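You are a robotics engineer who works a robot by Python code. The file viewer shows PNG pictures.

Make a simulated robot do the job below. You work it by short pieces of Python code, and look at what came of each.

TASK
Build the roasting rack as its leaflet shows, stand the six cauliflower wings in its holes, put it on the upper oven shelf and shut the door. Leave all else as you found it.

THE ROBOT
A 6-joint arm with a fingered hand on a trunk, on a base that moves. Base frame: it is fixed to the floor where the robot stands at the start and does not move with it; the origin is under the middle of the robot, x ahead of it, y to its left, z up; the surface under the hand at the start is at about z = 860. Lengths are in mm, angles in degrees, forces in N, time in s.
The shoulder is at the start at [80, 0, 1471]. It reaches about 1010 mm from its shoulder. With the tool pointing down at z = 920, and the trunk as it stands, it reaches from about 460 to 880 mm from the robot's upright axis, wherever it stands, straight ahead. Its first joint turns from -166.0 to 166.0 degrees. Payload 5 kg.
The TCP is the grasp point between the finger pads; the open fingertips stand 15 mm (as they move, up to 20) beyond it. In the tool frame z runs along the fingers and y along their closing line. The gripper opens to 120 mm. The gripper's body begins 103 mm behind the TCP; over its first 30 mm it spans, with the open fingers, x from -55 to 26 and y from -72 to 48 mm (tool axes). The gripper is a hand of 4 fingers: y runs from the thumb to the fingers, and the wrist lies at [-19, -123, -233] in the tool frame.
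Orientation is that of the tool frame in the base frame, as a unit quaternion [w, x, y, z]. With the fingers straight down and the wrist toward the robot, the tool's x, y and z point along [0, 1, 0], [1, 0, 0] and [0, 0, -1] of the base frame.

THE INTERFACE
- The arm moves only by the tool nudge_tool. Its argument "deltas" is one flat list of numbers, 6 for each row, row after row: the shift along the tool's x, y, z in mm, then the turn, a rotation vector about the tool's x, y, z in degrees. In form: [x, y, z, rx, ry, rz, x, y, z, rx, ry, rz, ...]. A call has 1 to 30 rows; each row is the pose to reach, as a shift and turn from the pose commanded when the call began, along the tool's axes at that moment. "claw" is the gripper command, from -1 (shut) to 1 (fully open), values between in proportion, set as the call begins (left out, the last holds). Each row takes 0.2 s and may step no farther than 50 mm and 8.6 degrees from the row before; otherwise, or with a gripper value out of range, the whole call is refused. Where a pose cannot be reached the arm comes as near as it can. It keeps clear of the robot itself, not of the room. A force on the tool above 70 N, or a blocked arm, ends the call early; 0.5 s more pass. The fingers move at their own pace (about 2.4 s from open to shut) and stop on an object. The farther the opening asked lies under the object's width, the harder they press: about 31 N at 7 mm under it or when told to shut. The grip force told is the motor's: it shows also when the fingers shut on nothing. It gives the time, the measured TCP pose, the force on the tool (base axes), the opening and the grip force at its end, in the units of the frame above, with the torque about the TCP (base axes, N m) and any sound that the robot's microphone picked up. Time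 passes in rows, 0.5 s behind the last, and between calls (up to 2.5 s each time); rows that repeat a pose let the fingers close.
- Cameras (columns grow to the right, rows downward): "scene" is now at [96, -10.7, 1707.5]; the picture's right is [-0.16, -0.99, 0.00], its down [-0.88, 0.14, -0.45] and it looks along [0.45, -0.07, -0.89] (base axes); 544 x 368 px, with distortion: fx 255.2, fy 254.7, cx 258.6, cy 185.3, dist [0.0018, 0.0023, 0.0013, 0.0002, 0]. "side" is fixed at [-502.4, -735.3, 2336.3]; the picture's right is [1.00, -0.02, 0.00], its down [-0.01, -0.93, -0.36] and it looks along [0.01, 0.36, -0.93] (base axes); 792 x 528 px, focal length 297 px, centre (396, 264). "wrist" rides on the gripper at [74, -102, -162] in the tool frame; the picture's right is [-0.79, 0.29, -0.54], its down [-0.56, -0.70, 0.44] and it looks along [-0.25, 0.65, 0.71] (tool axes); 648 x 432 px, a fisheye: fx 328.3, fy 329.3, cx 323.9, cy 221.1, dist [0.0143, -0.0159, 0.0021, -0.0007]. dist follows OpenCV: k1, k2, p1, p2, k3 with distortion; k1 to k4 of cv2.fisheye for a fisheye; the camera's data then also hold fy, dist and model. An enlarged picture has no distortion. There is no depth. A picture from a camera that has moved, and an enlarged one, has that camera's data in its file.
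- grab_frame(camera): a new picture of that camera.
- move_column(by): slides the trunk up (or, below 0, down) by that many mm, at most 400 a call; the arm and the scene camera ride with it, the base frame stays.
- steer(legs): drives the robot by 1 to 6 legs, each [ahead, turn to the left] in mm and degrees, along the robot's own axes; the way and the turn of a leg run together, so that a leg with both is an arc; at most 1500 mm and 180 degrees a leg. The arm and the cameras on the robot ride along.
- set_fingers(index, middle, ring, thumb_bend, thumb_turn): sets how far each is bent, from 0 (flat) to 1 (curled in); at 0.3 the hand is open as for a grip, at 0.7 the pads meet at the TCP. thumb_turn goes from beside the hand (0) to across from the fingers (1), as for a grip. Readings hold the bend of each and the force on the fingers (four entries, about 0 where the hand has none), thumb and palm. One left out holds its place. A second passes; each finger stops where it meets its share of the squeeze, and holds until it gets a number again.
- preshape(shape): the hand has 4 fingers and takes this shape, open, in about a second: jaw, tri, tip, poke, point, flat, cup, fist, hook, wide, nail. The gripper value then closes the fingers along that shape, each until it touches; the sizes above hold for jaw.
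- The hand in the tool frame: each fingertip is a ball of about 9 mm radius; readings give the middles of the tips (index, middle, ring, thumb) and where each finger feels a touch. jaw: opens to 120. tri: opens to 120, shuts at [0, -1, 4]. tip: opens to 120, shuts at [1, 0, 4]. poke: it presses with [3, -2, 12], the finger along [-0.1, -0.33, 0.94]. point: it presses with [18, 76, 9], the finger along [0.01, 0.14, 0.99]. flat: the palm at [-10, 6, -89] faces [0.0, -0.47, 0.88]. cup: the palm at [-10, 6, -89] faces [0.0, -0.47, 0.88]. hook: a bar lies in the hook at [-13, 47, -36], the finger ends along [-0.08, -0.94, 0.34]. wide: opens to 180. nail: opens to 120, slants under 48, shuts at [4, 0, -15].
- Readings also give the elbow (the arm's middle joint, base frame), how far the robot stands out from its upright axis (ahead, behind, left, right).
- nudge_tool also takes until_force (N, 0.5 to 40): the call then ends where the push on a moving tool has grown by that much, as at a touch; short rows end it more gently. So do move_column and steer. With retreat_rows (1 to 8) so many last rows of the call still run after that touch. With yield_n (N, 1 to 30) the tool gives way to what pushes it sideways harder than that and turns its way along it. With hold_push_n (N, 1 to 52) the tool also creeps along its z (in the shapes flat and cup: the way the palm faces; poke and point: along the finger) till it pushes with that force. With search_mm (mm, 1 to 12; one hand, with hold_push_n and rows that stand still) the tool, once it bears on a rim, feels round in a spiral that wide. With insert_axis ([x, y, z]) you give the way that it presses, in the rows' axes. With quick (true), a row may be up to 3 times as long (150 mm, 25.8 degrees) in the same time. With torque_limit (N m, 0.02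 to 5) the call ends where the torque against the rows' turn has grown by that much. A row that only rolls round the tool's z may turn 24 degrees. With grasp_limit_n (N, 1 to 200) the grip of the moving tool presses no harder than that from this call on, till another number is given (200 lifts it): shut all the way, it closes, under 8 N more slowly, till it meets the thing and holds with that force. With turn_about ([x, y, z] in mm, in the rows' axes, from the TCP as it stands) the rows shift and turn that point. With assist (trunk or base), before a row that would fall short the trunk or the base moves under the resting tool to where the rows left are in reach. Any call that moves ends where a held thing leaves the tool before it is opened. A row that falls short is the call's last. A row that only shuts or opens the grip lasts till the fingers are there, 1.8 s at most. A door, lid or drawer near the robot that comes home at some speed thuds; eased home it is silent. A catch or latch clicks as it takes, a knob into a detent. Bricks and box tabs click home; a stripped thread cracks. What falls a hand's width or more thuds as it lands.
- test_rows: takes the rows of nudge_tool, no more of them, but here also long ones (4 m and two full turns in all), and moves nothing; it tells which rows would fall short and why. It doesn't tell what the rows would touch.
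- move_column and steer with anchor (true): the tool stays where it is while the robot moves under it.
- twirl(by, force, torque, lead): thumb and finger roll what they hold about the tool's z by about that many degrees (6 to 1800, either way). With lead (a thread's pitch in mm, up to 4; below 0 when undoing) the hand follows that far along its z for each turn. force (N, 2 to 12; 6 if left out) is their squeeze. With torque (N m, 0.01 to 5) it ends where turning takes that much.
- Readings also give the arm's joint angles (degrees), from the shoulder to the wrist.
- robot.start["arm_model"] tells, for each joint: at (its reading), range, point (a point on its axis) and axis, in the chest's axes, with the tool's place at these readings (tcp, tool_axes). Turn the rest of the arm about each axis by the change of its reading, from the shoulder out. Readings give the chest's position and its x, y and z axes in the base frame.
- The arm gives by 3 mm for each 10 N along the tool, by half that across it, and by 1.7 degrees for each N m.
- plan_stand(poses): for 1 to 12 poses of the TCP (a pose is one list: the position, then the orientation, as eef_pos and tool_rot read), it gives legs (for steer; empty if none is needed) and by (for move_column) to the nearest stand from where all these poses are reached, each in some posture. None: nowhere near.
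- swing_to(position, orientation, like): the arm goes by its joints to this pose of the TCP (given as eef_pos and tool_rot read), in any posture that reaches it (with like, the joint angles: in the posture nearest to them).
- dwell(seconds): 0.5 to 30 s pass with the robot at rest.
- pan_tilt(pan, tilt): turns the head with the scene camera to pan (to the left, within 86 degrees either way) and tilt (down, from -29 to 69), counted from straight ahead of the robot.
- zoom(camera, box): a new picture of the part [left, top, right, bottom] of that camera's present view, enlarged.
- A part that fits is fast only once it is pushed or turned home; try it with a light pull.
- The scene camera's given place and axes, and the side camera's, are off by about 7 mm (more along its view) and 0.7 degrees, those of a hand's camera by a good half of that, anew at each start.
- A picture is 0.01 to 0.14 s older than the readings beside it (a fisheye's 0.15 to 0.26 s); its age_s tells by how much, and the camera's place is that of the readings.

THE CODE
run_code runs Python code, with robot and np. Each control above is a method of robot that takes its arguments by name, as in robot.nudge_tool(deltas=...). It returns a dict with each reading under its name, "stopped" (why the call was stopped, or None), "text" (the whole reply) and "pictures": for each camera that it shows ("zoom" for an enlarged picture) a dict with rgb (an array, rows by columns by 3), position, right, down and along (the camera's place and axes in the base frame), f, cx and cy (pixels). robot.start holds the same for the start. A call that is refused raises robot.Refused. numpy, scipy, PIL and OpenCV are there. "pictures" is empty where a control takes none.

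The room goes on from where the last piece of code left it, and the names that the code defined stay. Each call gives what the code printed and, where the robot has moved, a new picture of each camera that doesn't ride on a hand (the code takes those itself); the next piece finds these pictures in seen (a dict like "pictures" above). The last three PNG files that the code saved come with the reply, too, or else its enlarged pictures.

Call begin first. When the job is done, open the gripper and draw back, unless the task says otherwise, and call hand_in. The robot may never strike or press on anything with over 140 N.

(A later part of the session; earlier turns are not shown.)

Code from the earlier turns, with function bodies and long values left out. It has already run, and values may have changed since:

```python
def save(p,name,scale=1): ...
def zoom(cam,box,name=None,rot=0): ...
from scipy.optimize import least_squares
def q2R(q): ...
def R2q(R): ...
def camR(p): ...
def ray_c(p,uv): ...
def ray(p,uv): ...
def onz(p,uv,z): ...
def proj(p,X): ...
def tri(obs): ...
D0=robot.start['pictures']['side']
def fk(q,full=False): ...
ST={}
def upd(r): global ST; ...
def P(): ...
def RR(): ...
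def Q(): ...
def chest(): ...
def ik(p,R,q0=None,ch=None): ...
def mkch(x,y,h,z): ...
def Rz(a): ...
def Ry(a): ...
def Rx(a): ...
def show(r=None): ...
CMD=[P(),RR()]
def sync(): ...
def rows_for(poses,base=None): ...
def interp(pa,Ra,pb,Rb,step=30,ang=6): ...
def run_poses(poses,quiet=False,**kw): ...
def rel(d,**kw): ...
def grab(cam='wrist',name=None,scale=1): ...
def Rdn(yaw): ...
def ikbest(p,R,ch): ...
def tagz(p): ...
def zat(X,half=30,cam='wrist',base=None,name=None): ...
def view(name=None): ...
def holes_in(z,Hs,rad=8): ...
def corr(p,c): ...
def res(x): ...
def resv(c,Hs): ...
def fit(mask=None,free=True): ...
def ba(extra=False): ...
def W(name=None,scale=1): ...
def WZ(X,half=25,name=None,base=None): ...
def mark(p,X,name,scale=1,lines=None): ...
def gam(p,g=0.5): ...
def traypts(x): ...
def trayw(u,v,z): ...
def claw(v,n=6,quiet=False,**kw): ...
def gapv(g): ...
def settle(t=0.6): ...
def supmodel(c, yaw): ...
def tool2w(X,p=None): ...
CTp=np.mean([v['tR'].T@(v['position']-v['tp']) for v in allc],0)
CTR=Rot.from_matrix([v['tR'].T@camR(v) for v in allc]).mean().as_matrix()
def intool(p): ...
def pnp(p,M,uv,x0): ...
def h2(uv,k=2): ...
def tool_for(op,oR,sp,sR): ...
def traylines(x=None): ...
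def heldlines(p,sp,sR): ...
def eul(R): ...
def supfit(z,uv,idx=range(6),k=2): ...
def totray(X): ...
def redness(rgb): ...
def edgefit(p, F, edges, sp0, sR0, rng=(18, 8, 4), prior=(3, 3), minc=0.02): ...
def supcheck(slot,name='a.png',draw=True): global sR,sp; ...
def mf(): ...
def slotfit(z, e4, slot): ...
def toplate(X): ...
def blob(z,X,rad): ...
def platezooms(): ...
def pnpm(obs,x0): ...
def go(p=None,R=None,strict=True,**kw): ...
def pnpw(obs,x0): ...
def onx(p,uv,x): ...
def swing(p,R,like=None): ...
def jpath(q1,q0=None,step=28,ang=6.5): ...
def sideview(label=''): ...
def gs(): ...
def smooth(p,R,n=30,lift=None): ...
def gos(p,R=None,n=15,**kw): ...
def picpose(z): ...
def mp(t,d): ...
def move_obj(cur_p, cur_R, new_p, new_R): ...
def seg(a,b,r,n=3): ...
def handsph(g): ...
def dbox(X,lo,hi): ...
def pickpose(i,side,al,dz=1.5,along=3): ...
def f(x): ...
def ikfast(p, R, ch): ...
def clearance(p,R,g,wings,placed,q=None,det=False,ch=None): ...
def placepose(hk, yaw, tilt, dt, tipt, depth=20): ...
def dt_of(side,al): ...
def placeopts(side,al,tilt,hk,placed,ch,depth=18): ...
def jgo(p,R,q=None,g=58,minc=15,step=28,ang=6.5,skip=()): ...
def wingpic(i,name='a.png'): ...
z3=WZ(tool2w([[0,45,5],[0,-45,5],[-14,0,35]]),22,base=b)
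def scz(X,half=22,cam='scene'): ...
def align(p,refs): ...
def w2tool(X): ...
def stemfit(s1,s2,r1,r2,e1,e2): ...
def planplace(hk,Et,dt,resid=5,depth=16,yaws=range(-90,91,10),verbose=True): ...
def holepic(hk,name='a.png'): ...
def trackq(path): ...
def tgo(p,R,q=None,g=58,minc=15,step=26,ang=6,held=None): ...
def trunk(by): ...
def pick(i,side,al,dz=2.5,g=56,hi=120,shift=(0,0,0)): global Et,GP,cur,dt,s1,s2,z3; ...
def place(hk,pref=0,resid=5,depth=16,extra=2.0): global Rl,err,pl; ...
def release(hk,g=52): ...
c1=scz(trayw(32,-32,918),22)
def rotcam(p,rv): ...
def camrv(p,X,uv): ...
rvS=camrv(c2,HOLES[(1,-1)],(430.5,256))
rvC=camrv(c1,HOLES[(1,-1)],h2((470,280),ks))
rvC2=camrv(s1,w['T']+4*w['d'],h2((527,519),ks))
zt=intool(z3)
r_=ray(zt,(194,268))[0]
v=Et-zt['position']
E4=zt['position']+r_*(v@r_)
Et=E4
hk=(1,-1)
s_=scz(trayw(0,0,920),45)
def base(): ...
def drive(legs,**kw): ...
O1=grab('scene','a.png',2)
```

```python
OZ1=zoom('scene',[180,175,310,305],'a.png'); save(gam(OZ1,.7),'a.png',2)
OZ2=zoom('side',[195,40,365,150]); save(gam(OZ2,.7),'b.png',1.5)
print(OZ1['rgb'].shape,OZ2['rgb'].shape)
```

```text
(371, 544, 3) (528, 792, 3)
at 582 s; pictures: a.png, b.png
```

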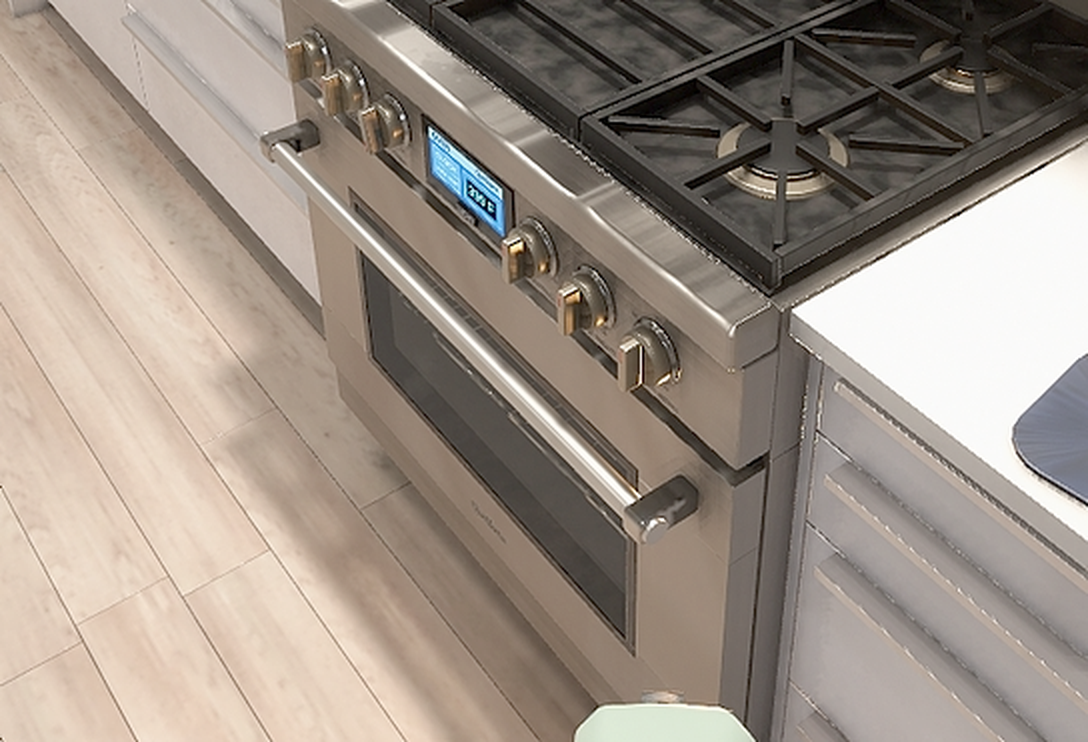

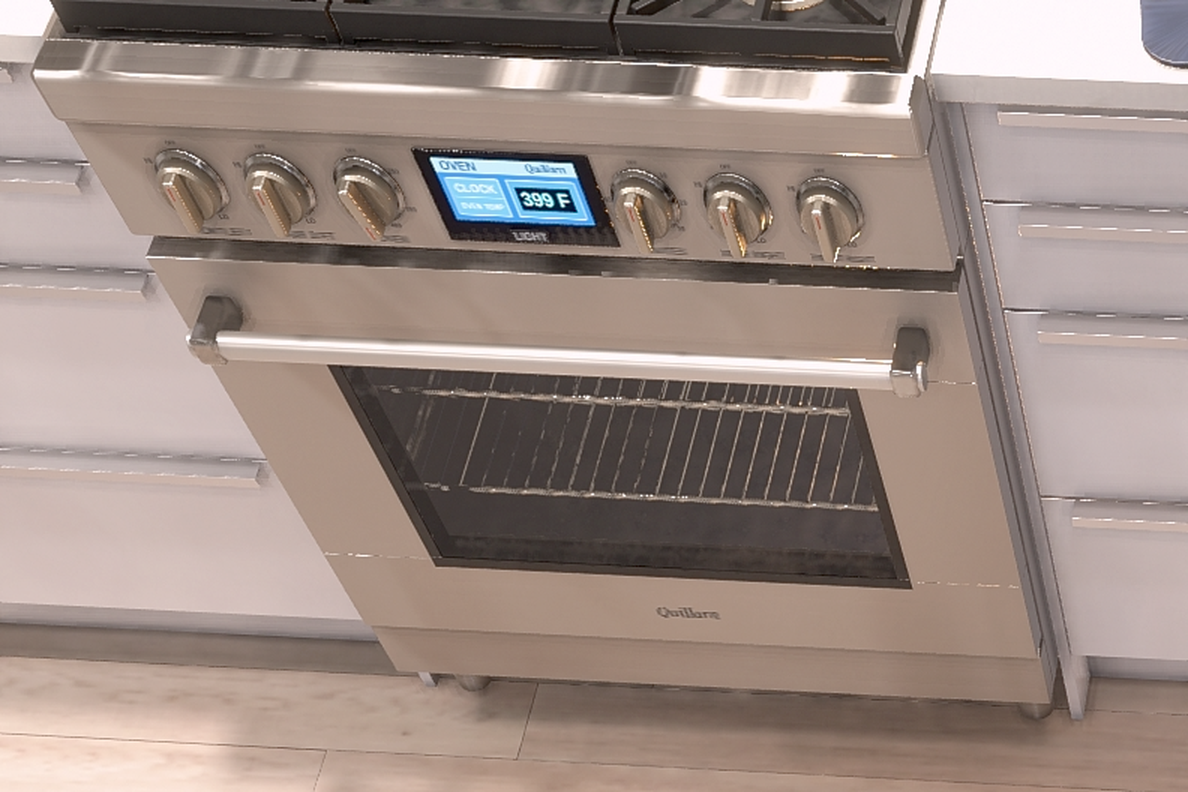

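```python
A=rotcam(OZ1,camR(OZ1)@(camR(c1).T@((rvC+rvC2)/2))); B=rotcam(OZ2,rvS)
pts={'hR':((643,521),(909,376)),'hL':((274,147),(204,344)),'doorTR':((733,486),(958,291)),'winTR':((637,472),(858,390)),'winBR':((634,655),(911,588)),'winBL':((371,357),(436,566)),'doorBL':((330,358),(371,626)),'kickBL':((340,395),(398,670)),'counterCorner':((792,311),(928,74)),'knobR':((628,365),(824,235)),'dispTL':((424,115),(413,149)),'panelBR':((740,469),(953,270))}
OV={}
for kk,(u1,u2) in pts.items(): OV[kk],e=tri([(A,h2(u1,2)),(B,h2(u2,1.5))]); print(kk,OV[kk],e)
DS=rotcam(D0,rvS)
print('island top',onz(DS,[(331,194),(150,183),(0,175)],920),onz(DS,[(331,194),(150,183)],900))
O1c=rotcam(O1,camR(O1)@(camR(c1).T@((rvC+rvC2)/2)))
print('island floor',onz(O1c,h2([(100,736),(80,460)],2),0))
print('island right floor',onz(DS,[(349,262),(338,357)],0))
print('oven feet',onz(B,h2([(472,686),(1036,712),(1075,718)],1.5),0))
```

```text
hR [-1027.84  1362.03   662.38] [5.8, 5.8]
hL [-1841.76  1449.74   640.09] [10.31, 10.31]
doorTR [-964.91 1418.03  720.47] [5.51, 5.51]
winTR [-1115.86  1441.48   588.55] [1.52, 1.52]
winBR [-1111.82  1435.01   301.99] [6.17, 6.17]
winBL [-1745.09  1504.54   282.39] [6.75, 6.75]
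doorBL [-1880.15  1510.82   180.09] [5.92, 5.92]
kickBL [-1885.57  1522.56    89.76] [7.0, 7.0]
counterCorner [-958.92 1475.04  911.23] [7.69, 7.69]
knobR [-1090.23  1399.45   798.94] [5.76, 5.76]
dispTL [-1520.49  1479.49   838.52] [8.29, 8.29]
panelBR [-966.76 1428.01  736.32] [6.78, 6.78]
island top [[ -860.86   245.59   920.  ]
 [-1908.85   339.82   920.  ]
 [-2805.16   412.75   920.  ]] [[ -865.92   259.44   900.  ]
 [-1928.71   355.     900.  ]]
island floor [[-1741.44   266.51     0.  ]
 [-3294.12   407.96     0.  ]]
island right floor [[-897.26  197.87    0.  ]
 [-947.85 -571.84    0.  ]]
oven feet [[-1835.63  1588.09     0.  ]
 [-1011.38  1523.32     0.  ]
 [ -954.51  1511.1      0.  ]]
at 582 s; pictures: none, as the robot has not moved
```

```python
OVO=np.array([-1424,1468,0.]); OVY=-5.0
def ov(u,v,z): return OVO+Rz(OVY)@np.array([u,v,z],float)
def toov(X): return (np.array(X)-OVO)@Rz(OVY)
for kk in OV: print(kk,toov(OV[kk]))
HINGE=np.array([10,190.]); BAR=np.array([-65,655.])
def doorpt(vz,th):
    d=np.array(vz)-HINGE; t=np.radians(th); return HINGE+np.array([d[0]*np.cos(t)-d[1]*np.sin(t),d[0]*np.sin(t)+d[1]*np.cos(t)])
def Rbar(phi,flip=False):
    f=np.radians(phi); z=np.array([0,np.cos(f),-np.sin(f)]); y=-np.array([0,np.sin(f),np.cos(f)])*(-1 if flip else 1)
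    return Rz(OVY)@np.array([np.cross(y,z),y,z]).T
def ikall(p,R,ch):
    out=[]
    for q0 in ([0,10,110,0,-90,0],[0,30,80,80,-90,0],[0,30,80,-80,-90,0],[0,30,80,-80,-90,120],[0,30,80,80,-90,-120],[0,30,80,0,60,0],[0,30,80,-80,-90,-120]):
        q,e=ik(p,R,np.array(q0,float),ch)
        if e<1 and not any(np.abs(q-o).max()<3 for o in out): out.append(q)
    return out
for (bu,bv,hd,zc) in [(800,-480,175,1050),(780,-650,160,1050),(700,-780,140,1050)]:
    b_=ov(bu,bv,0); ch=mkch(b_[0],b_[1],hd,zc); print(bu,bv,hd,zc)
    for th,rel_ in ((0,15),(30,25),(60,35),(75,40)):
        v_,z_=doorpt(BAR,th); print('  ',th,[q.round() for q in ikall(ov(300,v_,z_),Rbar(rel_-th),ch)])
```

```text
hR [403.89 -71.04 662.38]
hL [-414.58  -54.6   640.09]
doorTR [461.69  -9.76 720.47]
winTR [309.28   0.43 588.55]
winBR [313.87  -5.66 301.99]
winBL [-323.05    8.42  282.39]
doorBL [-458.14    2.9   180.09]
kickBL [-464.57   14.12   89.76]
counterCorner [462.69  47.55 911.23]
knobR [338.47 -39.2  798.94]
dispTL [-97.12   3.04 838.52]
panelBR [458.99   0.01 736.32]
800 -480 175 1050
   0 [array([  27.,   21.,  101.,  -34., -101., -130.]), array([ 27.,  21., 101., 146., 101.,  50.])]
   30 [array([ -7.,   9.,  88., -59., -99., -93.]), array([ -7.,   9.,  88., 121.,  99.,  87.])]
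   60 []
   75 []
780 -650 160 1050
   0 [array([  26.,   31.,   86.,  -28.,  -89., -138.]), array([ 26.,  31.,  86., 152.,  89.,  42.])]
   30 [array([  -2.,    8.,   90.,  -56.,  -83., -103.]), array([ -2.,   8.,  90., 124.,  83.,  77.])]
   60 []
   75 []
700 -780 140 1050
   0 [array([  18.,   35.,   78.,  -22.,  -81., -146.]), array([ 18.,  35.,  78., 158.,  81.,  34.])]
   30 [array([  -5.,    4.,   94.,  -51.,  -70., -114.]), array([ -5.,   4.,  94., 129.,  70.,  66.])]
   60 []
   75 []
at 582 s; pictures: none, as the robot has not moved
```

```python
def goto(xy,hd,back=False,**kw):
    b_=base(); d=np.array(xy[:2])-b_[:2]; L=np.linalg.norm(d); a_=np.degrees(np.arctan2(d[1],d[0]))
    if back: a_+=180; L=-L
    wrap=lambda a_:(a_+180)%360-180
    legs=[[0,wrap(a_-b_[2])],[L,0],[0,wrap(hd-a_)]]; legs=[l for l in legs if abs(l[0])>2 or abs(l[1])>.3]; print(np.round(legs,1).tolist())
    return drive(legs,**kw)
goto(ov(815,-560,0),168)
print(toov(np.r_[base()[:2],0]),ST['stands out'])
upd(robot.move_column(by=-200)); settle(); sync(); print(toov(P()),ST['chest position'])
for zc in (1300,1100,950,850,760):
    ch=(np.r_[chest()[0][:2],zc],chest()[1]); print(zc)
    for th,rel_ in ((0,15),(30,25),(45,30),(60,35),(75,40)):
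        v_,z_=doorpt(BAR,th); qs=[q for q in ikall(ov(300,v_,z_),Rbar(rel_-th),ch) if q[4]<0]; print('  ',th,[(q.round(),toov(fk(q,True)[2][2]@ch[1].T+ch[0]).round()) for q in qs])
upd(robot.pan_tilt(pan=-40,tilt=40))
```

```text
[[0.0, 12.4], [476.2, 0.0], [0.0, 18.2]]
base [-661.5  839.7  168.1] [-662.1, 837.1, 1503.5] tcp [-1128.1   945.7  1088.3] None
[ 814.36 -559.45    0.  ] [571.0, 296.0, 338.0, 338.0]
[ 340.12 -494.84  888.5 ] [-662.5, 837.6, 1305.2]
1300
   0 [(array([  26.,   27.,   48.,  -37.,  -59., -108.]), array([ 549., -432.,  956.]))]
   30 []
   45 []
   60 []
   75 []
1100
   0 [(array([  26.,   25.,   86.,  -31.,  -88., -128.]), array([ 558., -438.,  749.]))]
   30 [(array([ -4.,  11.,  77., -58., -87., -90.]), array([ 618., -547.,  708.]))]
   45 [(array([-16.,  23.,  34., -66., -86., -56.]), array([ 542., -585.,  741.]))]
   60 []
   75 []
950
   0 [(array([  26.,   34.,   98.,  -33., -106., -139.]), array([ 514., -410.,  636.]))]
   30 [(array([  -4.,   13.,  100.,  -59., -100., -111.]), array([ 608., -546.,  561.]))]
   45 [(array([-16.,  12.,  79., -68., -99., -87.]), array([ 616., -572.,  559.]))]
   60 [(array([-24.,  30.,  19., -70., -95., -47.]), array([ 505., -624.,  619.]))]
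   75 []
850
   0 []
   30 [(array([  -4.,   18.,  110.,  -63., -107., -125.]), array([ 570., -544.,  476.]))]
   45 [(array([ -16.,   12.,   95.,  -71., -105., -103.]), array([ 612., -573.,  460.]))]
   60 [(array([ -24.,   16.,   64.,  -75., -104.,  -76.]), array([ 593., -596.,  469.]))]
   75 []
760
   0 []
   30 [(array([  -4.,   26.,  116.,  -67., -113., -138.]), array([ 519., -542.,  412.]))]
   45 [(array([ -16.,   16.,  105.,  -75., -109., -117.]), array([ 586., -577.,  380.]))]
   60 [(array([ -24.,   14.,   82.,  -79., -108.,  -92.]), array([ 607., -592.,  373.]))]
   75 [(array([ -27.,   25.,   35.,  -78., -106.,  -58.]), array([ 538., -625.,  408.]))]
at 597 s; pictures: scene, side
```

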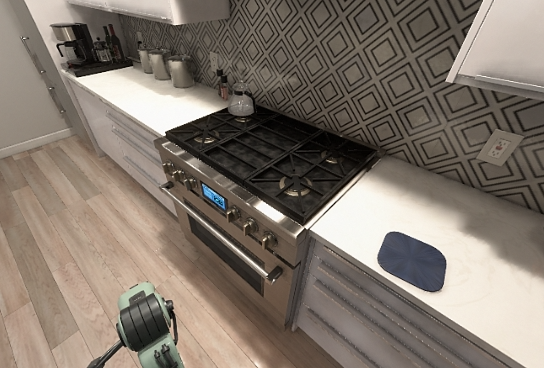

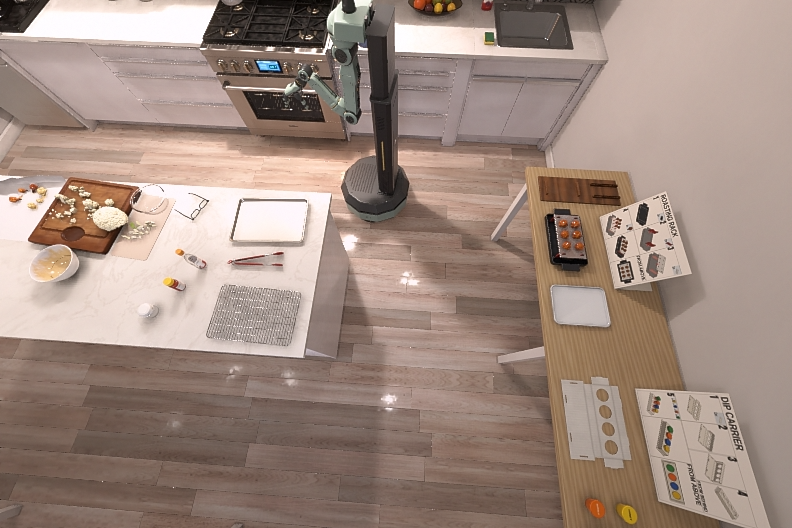

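```python
def handpts(p,R,g=80):
    S=handsph(g); return S[:,:3]@R.T+p,S[:,3]
def jmove(q1,show_=True):
    path=jpath(q1); dp0=CMD[0]-(chest()[0]+chest()[1]@fk(Q())[0]); n=len(path)
    path=[(pp_+dp0*(1-(k_+1)/n),RR_) for k_,(pp_,RR_) in enumerate(path)]
    return path
Rg=Rbar(15); pre=ov(300,-65,655)-Rg[:,2]*150
ch=(np.r_[chest()[0][:2],970],chest()[1]); qs=[q for q in ikall(pre,Rg,ch) if q[4]<0]; print(qs)
path=jmove(qs[0]); print(np.array([toov(p) for p,R in path[::3]]).round())
print(max((toov(handpts(p,R)[0])[:,1]+handpts(p,R)[1]).max() for p,R in path))
print(robot.test_rows(deltas=rows_for(path[:30]))['text'],len(path))
```

```text
[]
Traceback (most recent call last):
  File "code108", line 10, in <module>
    path=jmove(qs[0]); print(np.array([toov(p) for p,R in path[::3]]).round())
               ~~^^^
IndexError: list index out of range
at 597 s; pictures: none, as the robot has not moved
```

```python
ch=(np.r_[chest()[0][:2],1100],chest()[1]); pre=ov(300,-65,655)-Rg[:,2]*130; qs=[q for q in ikall(pre,Rg,ch) if q[4]<0]; print(qs)
path=jmove(qs[0]); print(np.array([toov(p) for p,R in path[::3]]).round())
print(max((toov(handpts(p,R)[0])[:,1]+handpts(p,R)[1]).max() for p,R in path))
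print(robot.test_rows(deltas=rows_for(path[:30]))['text'],len(path))
```

```text
[array([  13.58,   19.35,  101.09,  -36.23, -102.4 , -124.15])]
[[ 336. -474.  880.]
 [ 328. -414.  864.]
 [ 323. -359.  858.]
 [ 318. -306.  861.]
 [ 313. -258.  871.]
 [ 305. -215.  884.]]
-163.7440724976234
every row is in reach
fingertips at the last pose, as now bent (base frame): [[-1135.0, 1238.0, 828.0], [-1158.0, 1241.0, 826.0], [-1180.0, 1238.0, 827.0], [-1140.0, 1272.0, 961.0]] 18
at 600 s; pictures: scene, side
```

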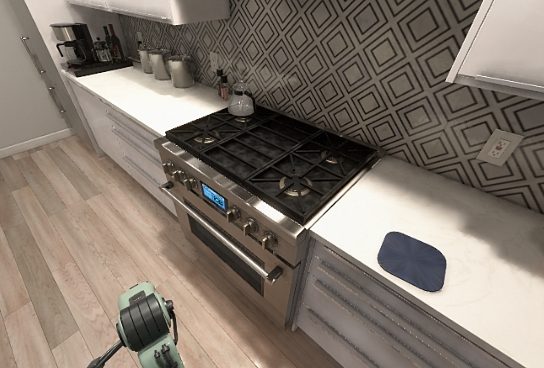

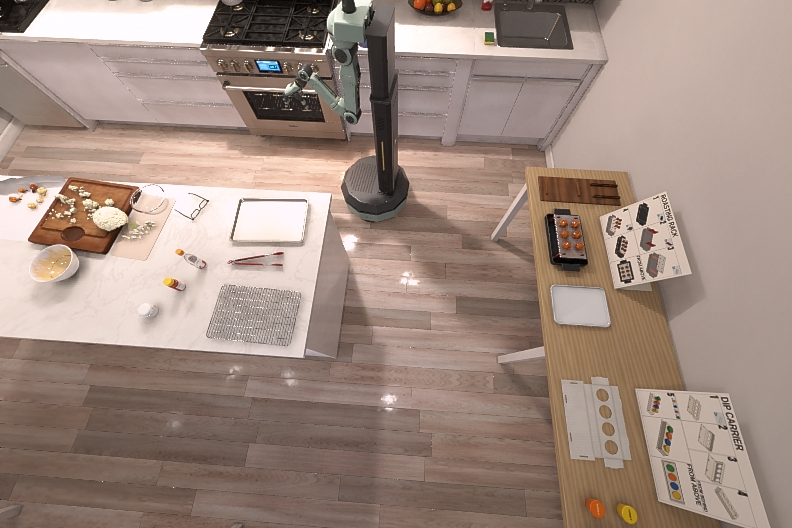

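```python
run_poses(path); settle()
def col(by,anchor=False,**kw):
    r=upd(robot.move_column(by=float(by),anchor=anchor,**kw)); st=r['stopped']; settle(); sync(); print('chest',ST['chest position'][2],'tcp(oven)',toov(P()),st); return r
ROI=np.array([ov(470,0,730),ov(470,0,560),ov(280,-70,600),ov(410,-90,660),ov(300,0,730)])
col(-60); b=W(); HV1=WZ(ROI,15,base=b)
col(-145); b=W('b.png',1.5); HV2=WZ(ROI,15,base=b)
save(np.hstack([gam(HV1,.7),gam(HV2,.7)]),'a.png',1.4)
```

```text
t 605.7 pos [-1142.   1251.8   894.1] F [ 0.9  0.4 -1. ] T [ 0.01  0.02 -0.04] gap 114.0 grip 0.0 q [  13.6   19.6  100.8  -36.4 -102.5 -124.1] stopped None {}
chest 1245.3 tcp(oven) [ 300.64 -190.42  833.7 ] None
chest 1099.2 tcp(oven) [ 299.74 -190.4   689.1 ] None
at 613 s; pictures: scene, side, b.png, a.png
```

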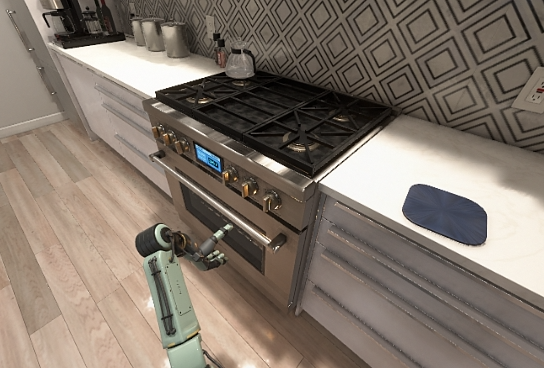

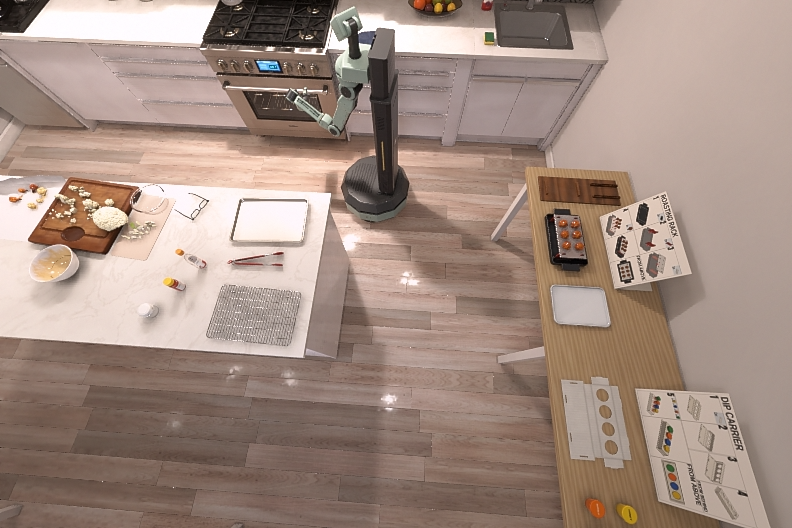

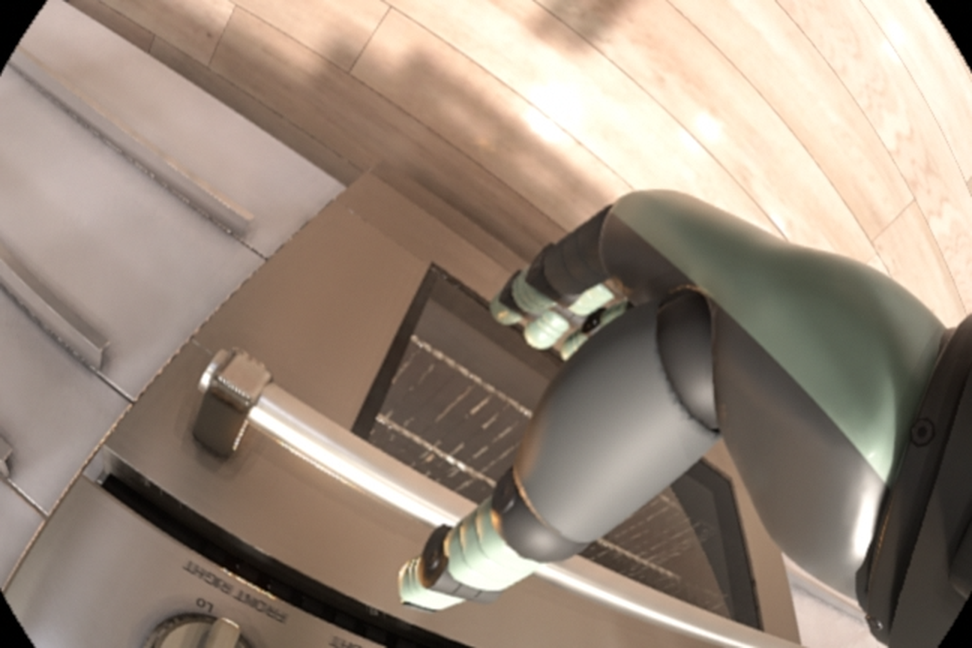

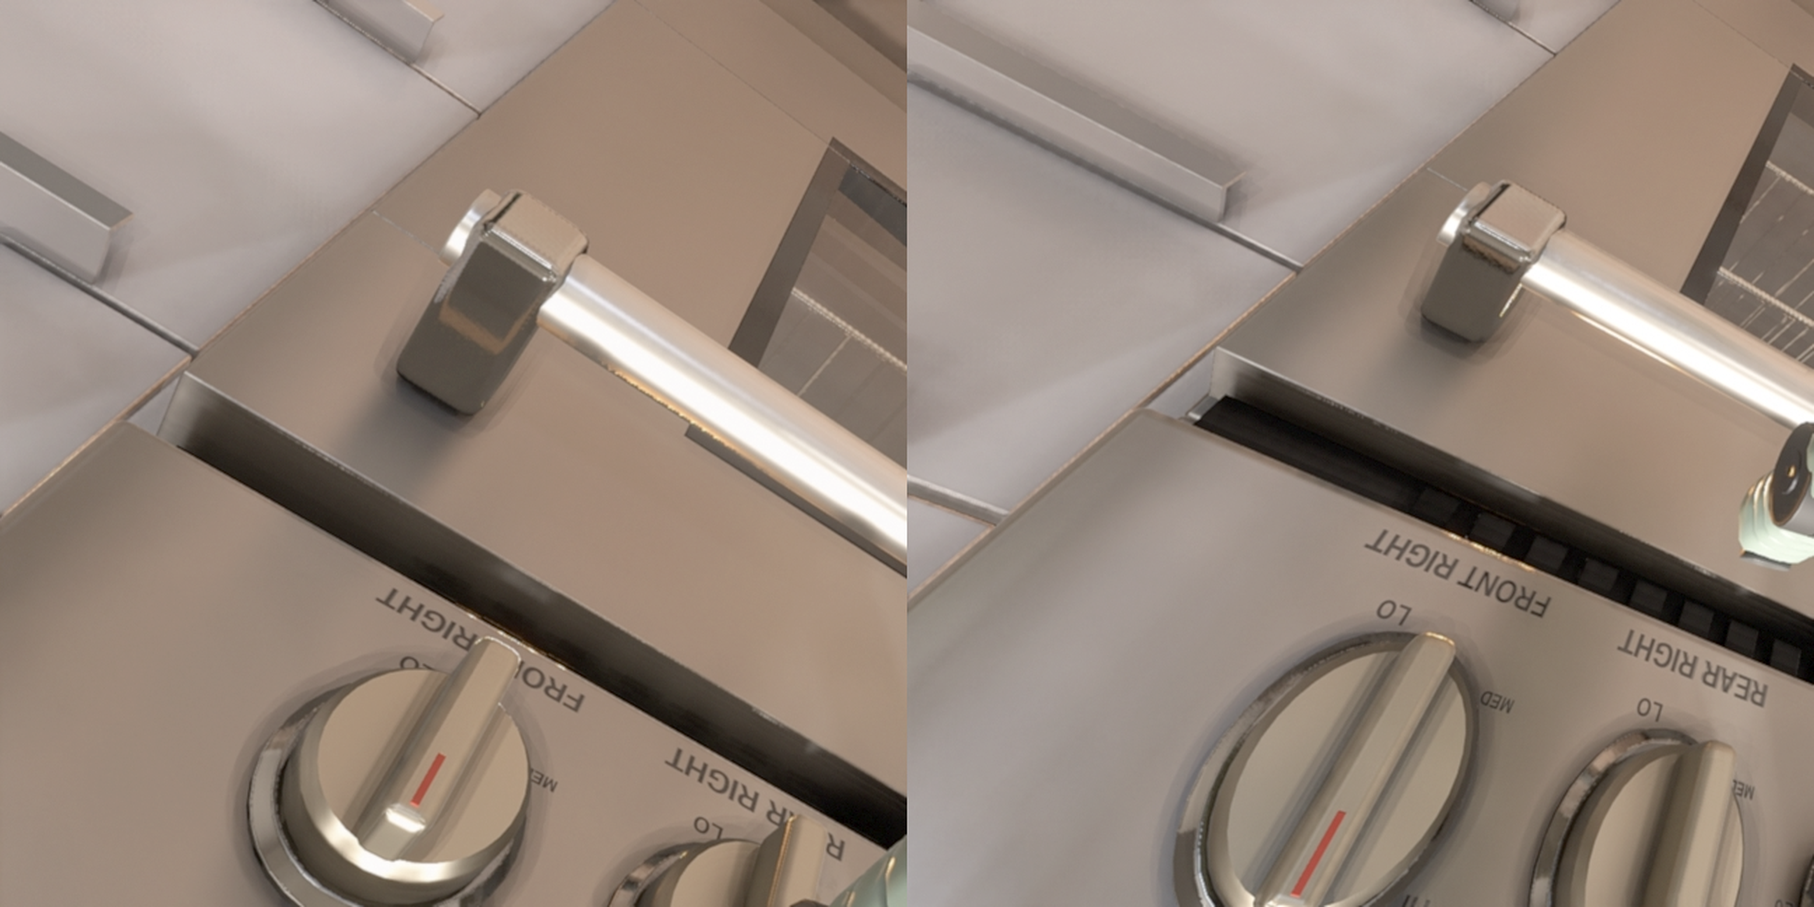

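```python
k=1.4; o=907
pts={'doorTR':((186,371),(1216-o,347)),'winBR':((833,137),(1793-o,64)),'postfront':((537,228),(1522-o,216)),'knobtip':((500,643),(1436-o,638)),'redmark':((440,755),(1340-o,812)),'Ftext':((583,700),(1550-o,602)),'cabhandle':((110,228),(1227-o,186))}
for kk,(u1,u2) in pts.items(): X,e=tri([(HV1,h2(u1,k)),(HV2,h2(u2,k))]); print(kk,toov(X),e)
# bar: two silhouette planes in each view
def plane(p,a_,b_): n=np.cross(ray(p,h2(a_,k))[0],ray(p,h2(b_,k))[0]); return n/np.linalg.norm(n),p['position']
PL=[plane(HV1,(585,254),(905,468)),plane(HV1,(537,320),(905,566)),plane(HV2,(1565-o,230),(1810-o,376)),plane(HV2,(1522-o,281),(1780-o,447))]
def f(x):
    r=[]
    for j,(n,c) in enumerate(PL):
        for u_ in (380,260): r.append(abs(n@(ov(u_,x[0]+x[3]*(u_-320),x[1])-c))-x[2])
    return r
s=least_squares(f,[-66,655,14,0]); print(s.x,np.abs(s.fun).max())
print('left', tri([(b,h2((760,640),1.5)),(B,h2((436,566),1.5))]) )
```

```text
doorTR [462.58 -12.05 711.33] [0.39, 0.39]
winBR [320.66 -15.62 303.56] [0.99, 0.99]
postfront [404.51 -85.85 652.09] [1.27, 1.27]
knobtip [347.02 -57.76 774.27] [0.6, 0.6]
redmark [346.34 -59.4  811.1 ] [0.54, 0.54]
Ftext [311.74 -14.23 743.71] [0.67, 0.67]
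cabhandle [534.25  45.8  622.71] [1.03, 1.03]
[-79.97 662.17  13.91  -0.02] 3.8557857395886206
left (array([-1594.71,  1327.28,   583.75]), [99.08, 99.08])
at 613 s; pictures: none, as the robot has not moved
```

```python
def f(x):
    r=[]
    for j,(n,c) in enumerate(PL):
        n=n*np.sign(n[2]); sg=(1,-1,1,-1)[j]
        for u_ in (385,290): r.append(n@(ov(u_,x[0]+x[3]*(u_-320),x[1])-c)-sg*x[2])
    return r
s=least_squares(f,[-70,652,14,0]); print(s.x,s.fun)
BV,BZ,BRAD=s.x[:3]
save(np.hstack([mark(p,None,None,lines=[[ov(420,BV,BZ),ov(250,BV,BZ)],[ov(462,-12,711),ov(200,-12,711)]]) for p in (HV1,HV2)]),'a.png')
mark(b,None,'b.png',1.5,lines=[np.linspace(ov(420,BV,BZ),ov(-420,BV,BZ),20),np.linspace(ov(462,-12,711),ov(462,-12,180),20)])
```

```text
[-77.89 660.04  13.69  -0.02] [-1.59  1.17 -0.32  0.71  0.23  0.18  2.58 -2.97]
at 613 s; pictures: a.png, b.png
```

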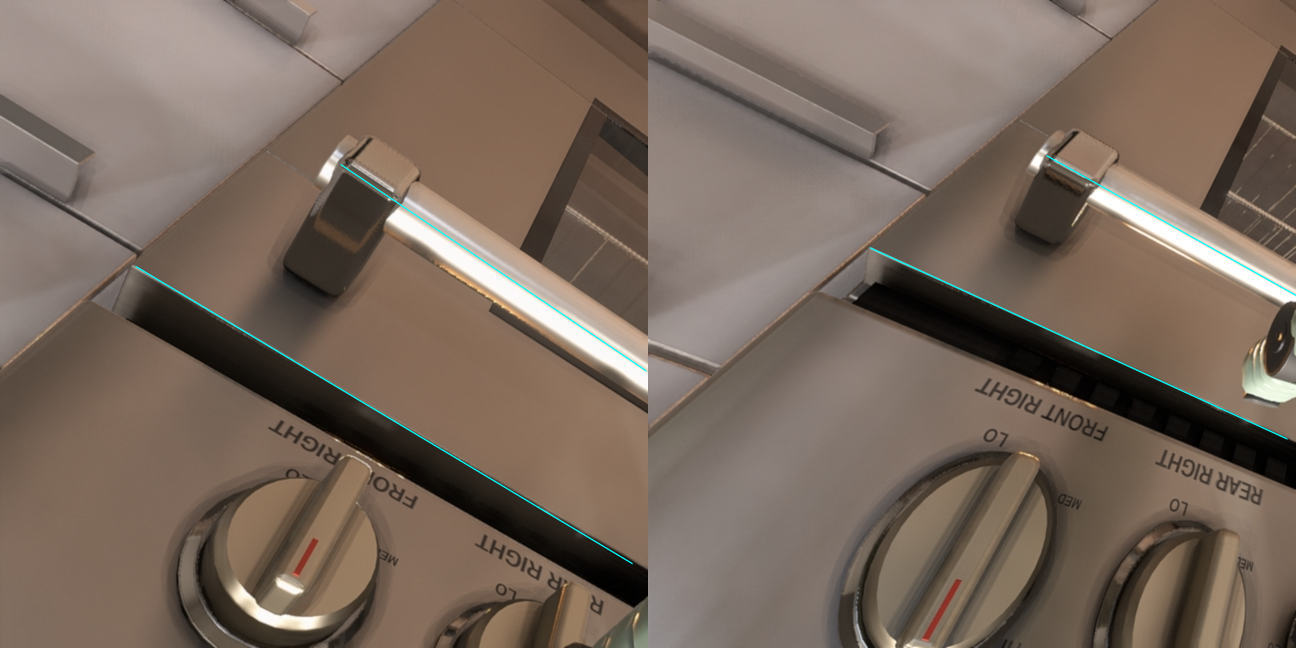

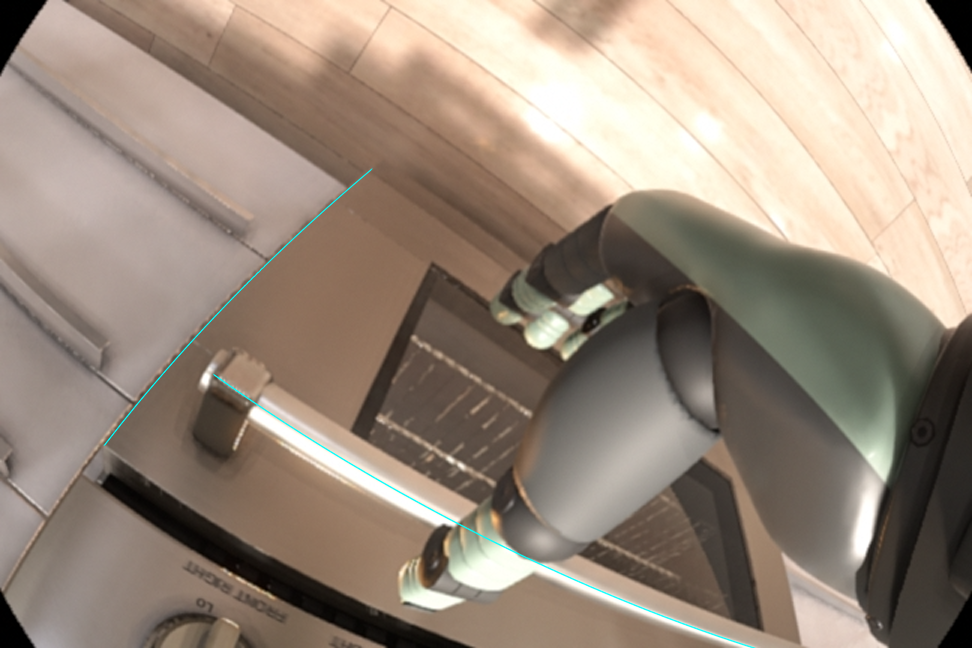

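```python
import inspect
show()
```

```text
t 612.2 pos [-1142.   1252.2   689.1] F [ 1.3 -0.2 -0.5] T [ 0.   -0.02  0.  ] gap 114.0 grip 0.0 q [  13.7   19.5  101.   -36.3 -102.5 -124.1] stopped None {}
at 613 s; pictures: none, as the robot has not moved
```

```python
BAR=np.array([-74.,656.])
w=W('w.png',1.5)
s=grab('scene','s.png',2)
sd=grab('side','sd.png',1.5)
print(toov(P()), ST.keys())
```

```text
[ 299.74 -190.4   689.1 ] dict_keys(['stopped', 'text', 't', 'eef_pos', 'tool_rot', 'ft_force', 'mean force', 'wrist_torque', 'finger_gap', 'grip_force', 'shape', 'bend', 'finger forces', 'fingertips', 'joint angles', 'elbow', 'trunk travel left (down, up)', 'robot x, y, heading', 'stands out', 'chest position', 'chest axes', 'head pan, tilt', 'pictures'])
at 617 s; pictures: w.png, s.png, sd.png
```

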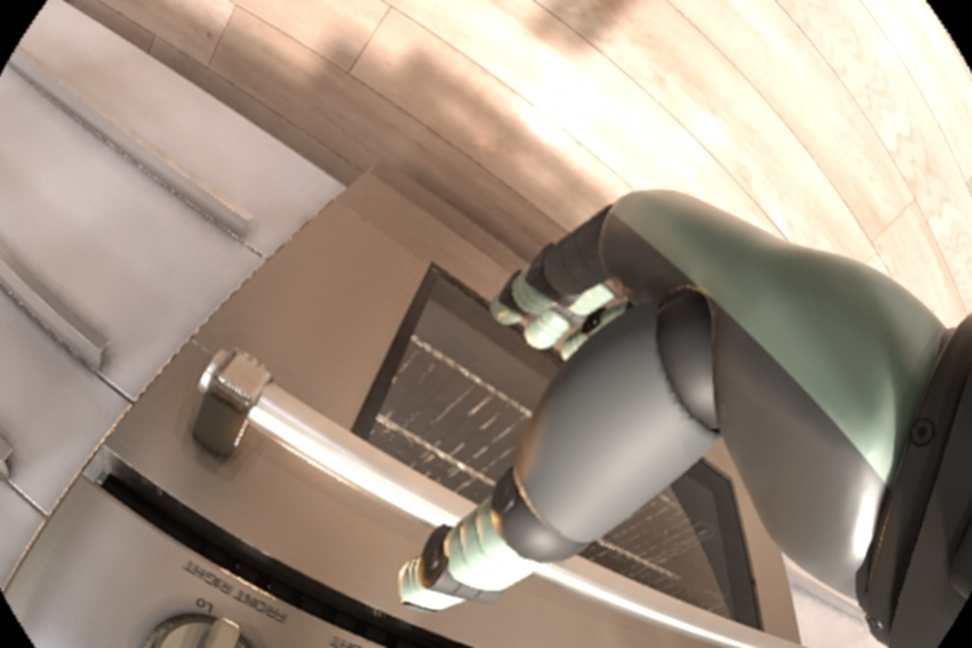

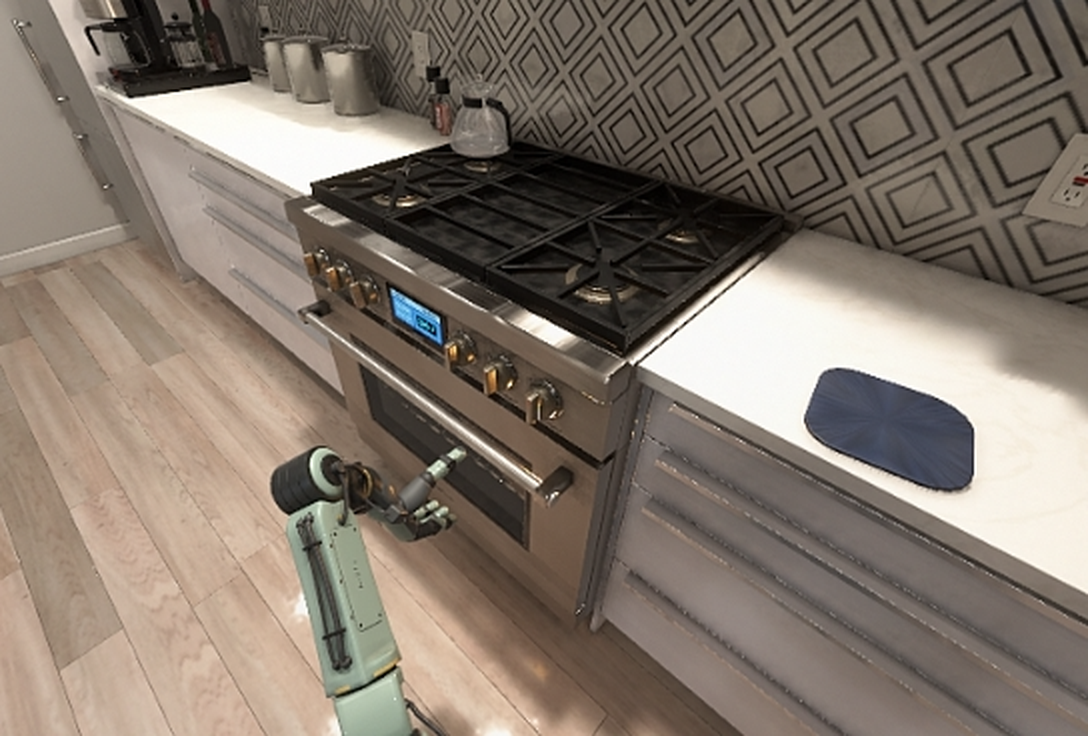

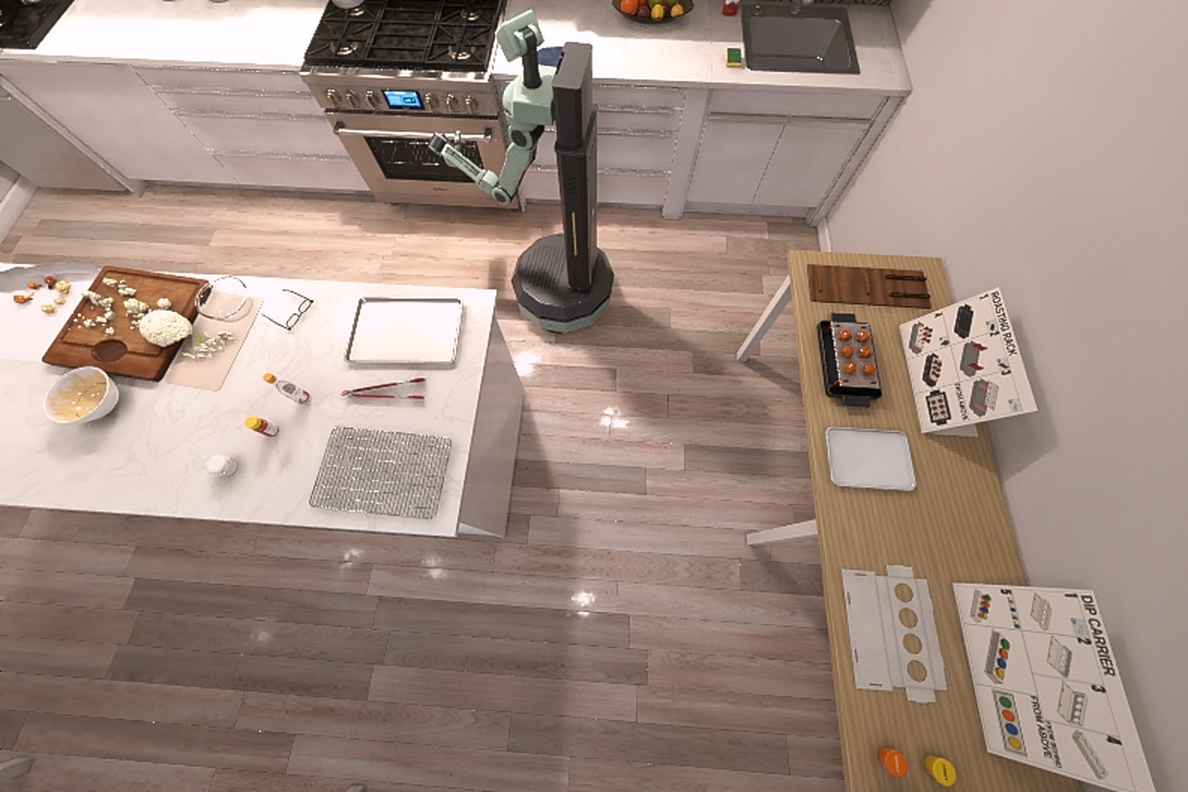

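```python
w0=w
claw(gapv(72),n=6,grasp_limit_n=200)
zt=Rg[:,2]
pb=ov(300,BAR[0],BAR[1])
go(pb-zt*45,Rg,step=20,until_force=6)
settle()
w1=W()
L=[[ov(u,BAR[0],BAR[1]) for u in (410,200,0,-200)]]
mark(w1,[ov(404,-86,652),ov(462,-12,711)],'w.png',2,lines=L)
mark(w0,[ov(404,-86,652),ov(462,-12,711)],'w0.png',2,lines=L)
print(toov(P()))
```

```text
t 620.7 pos [-1142.   1252.2   688.9] F [ 0.  -0.1  0.2] T [ 0.   -0.01 -0.01] gap 72.3 grip 0.1 q [  13.7   19.5  101.   -36.3 -102.5 -124.1] stopped None {}
   tips [[8.5, 45.0, 5.9], [-13.7, 44.6, 5.1], [-36.5, 46.3, -0.7], [0.0, -45.8, 4.3]] ff [0.0, 0.1, 0.0, 0.0, 0.1, 0.1] bend [0.46, 0.46, 0.46, 0.46, 0.99]
t 624.3 pos [-1133.2  1325.2   666.7] F [-1.  -0.6 -0.2] T [-0.04  0.01  0.  ] gap 72.3 grip 0.2 q [  21.4   22.1   93.1  -33.   -94.  -127. ] stopped None {}
[ 301.57 -117.26  667.5 ]
at 625 s; pictures: scene, side, w.png, w0.png
```

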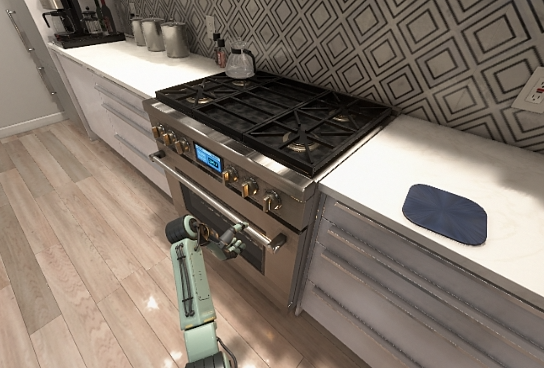

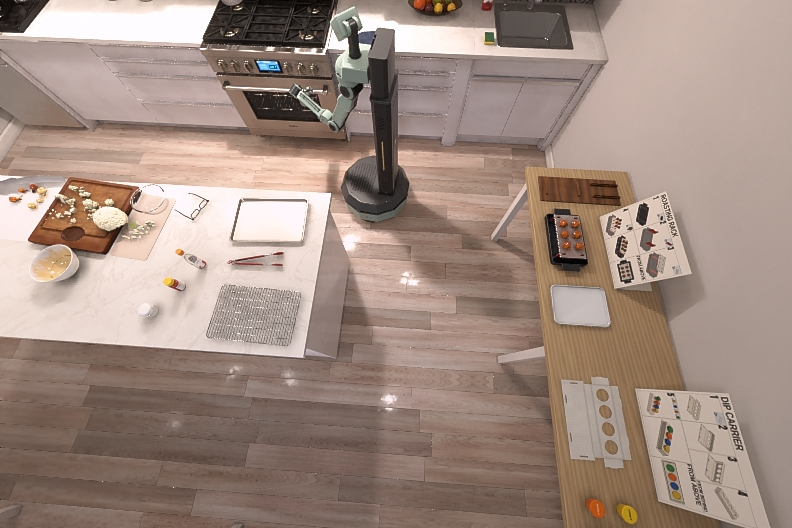

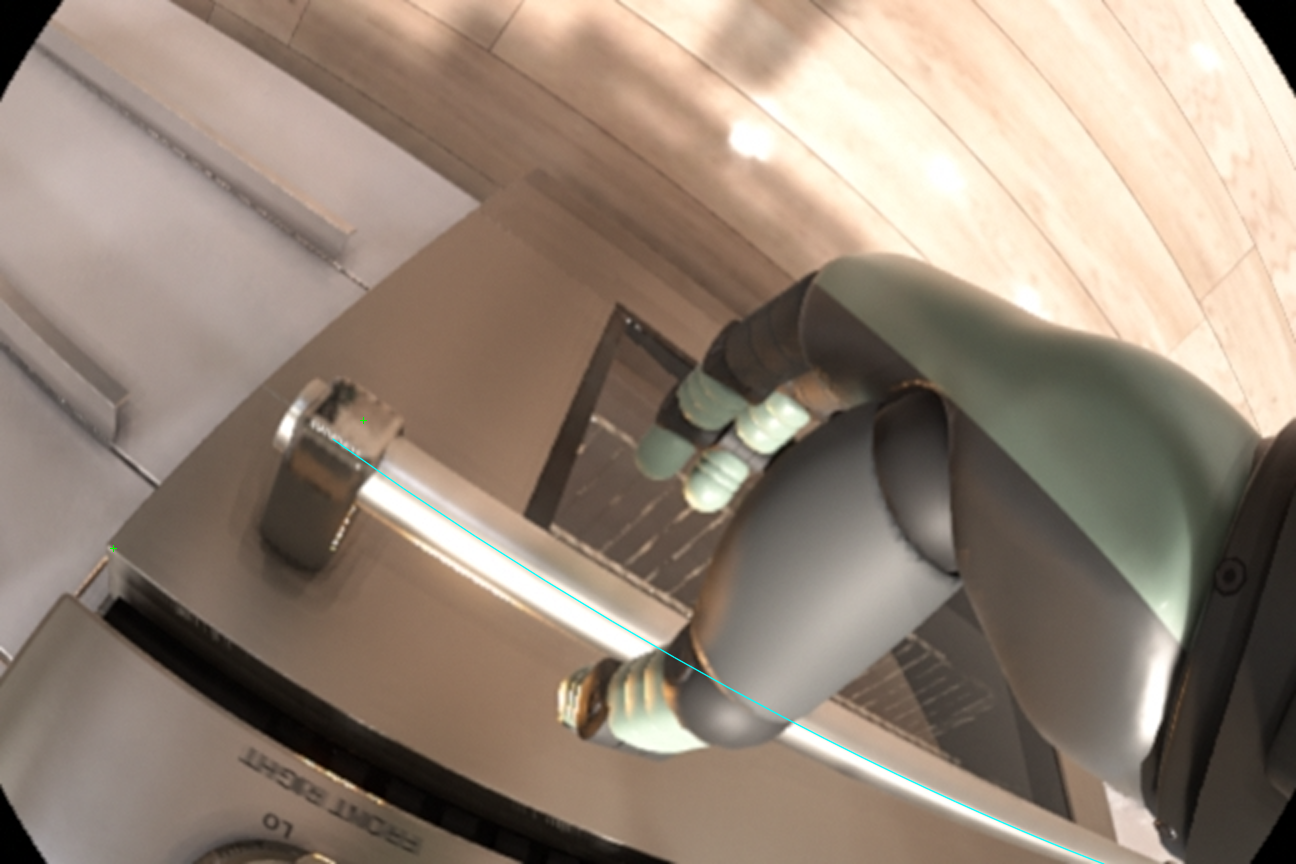

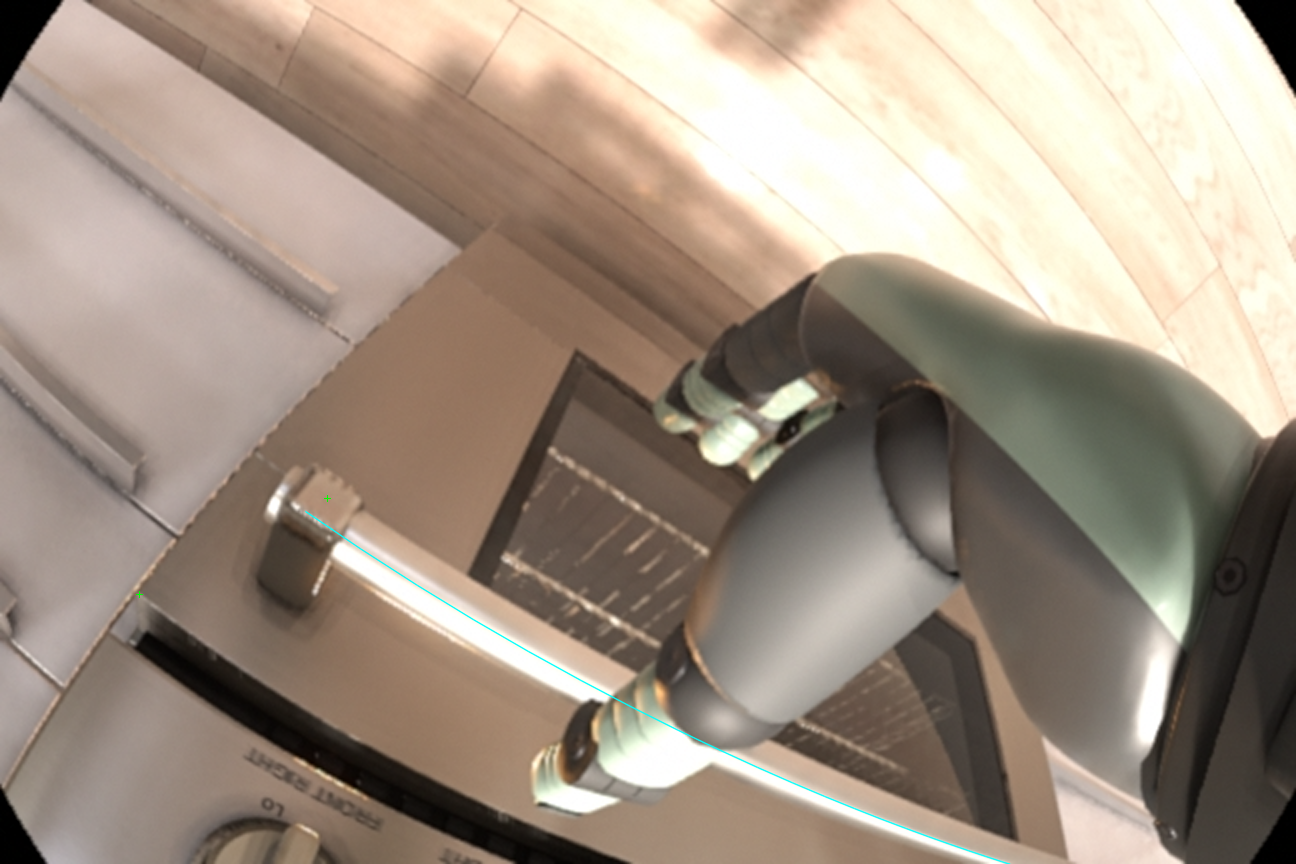

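```python
BAR=np.array([-72.,654.])
pb=ov(300,BAR[0],BAR[1])
go(pb+zt*20,Rg,step=15,until_force=5)
settle(); gs(); print(toov(P()))
w1=W('w.png',1.5)
```

```text
t 628.0 pos [-1129.3  1389.9   648.8] F [0.2 0.1 1. ] T [-0.02 -0.02  0.02] gap 72.3 grip 0.1 q [  27.3   26.1   83.3  -30.7  -86.4 -128.6] stopped None {}
   touch None ff [0.1, 0.0, 0.0, 0.1, 0.0] gap 72.3
[300.21 -52.43 649.1 ]
at 629 s; pictures: scene, side, w.png
```

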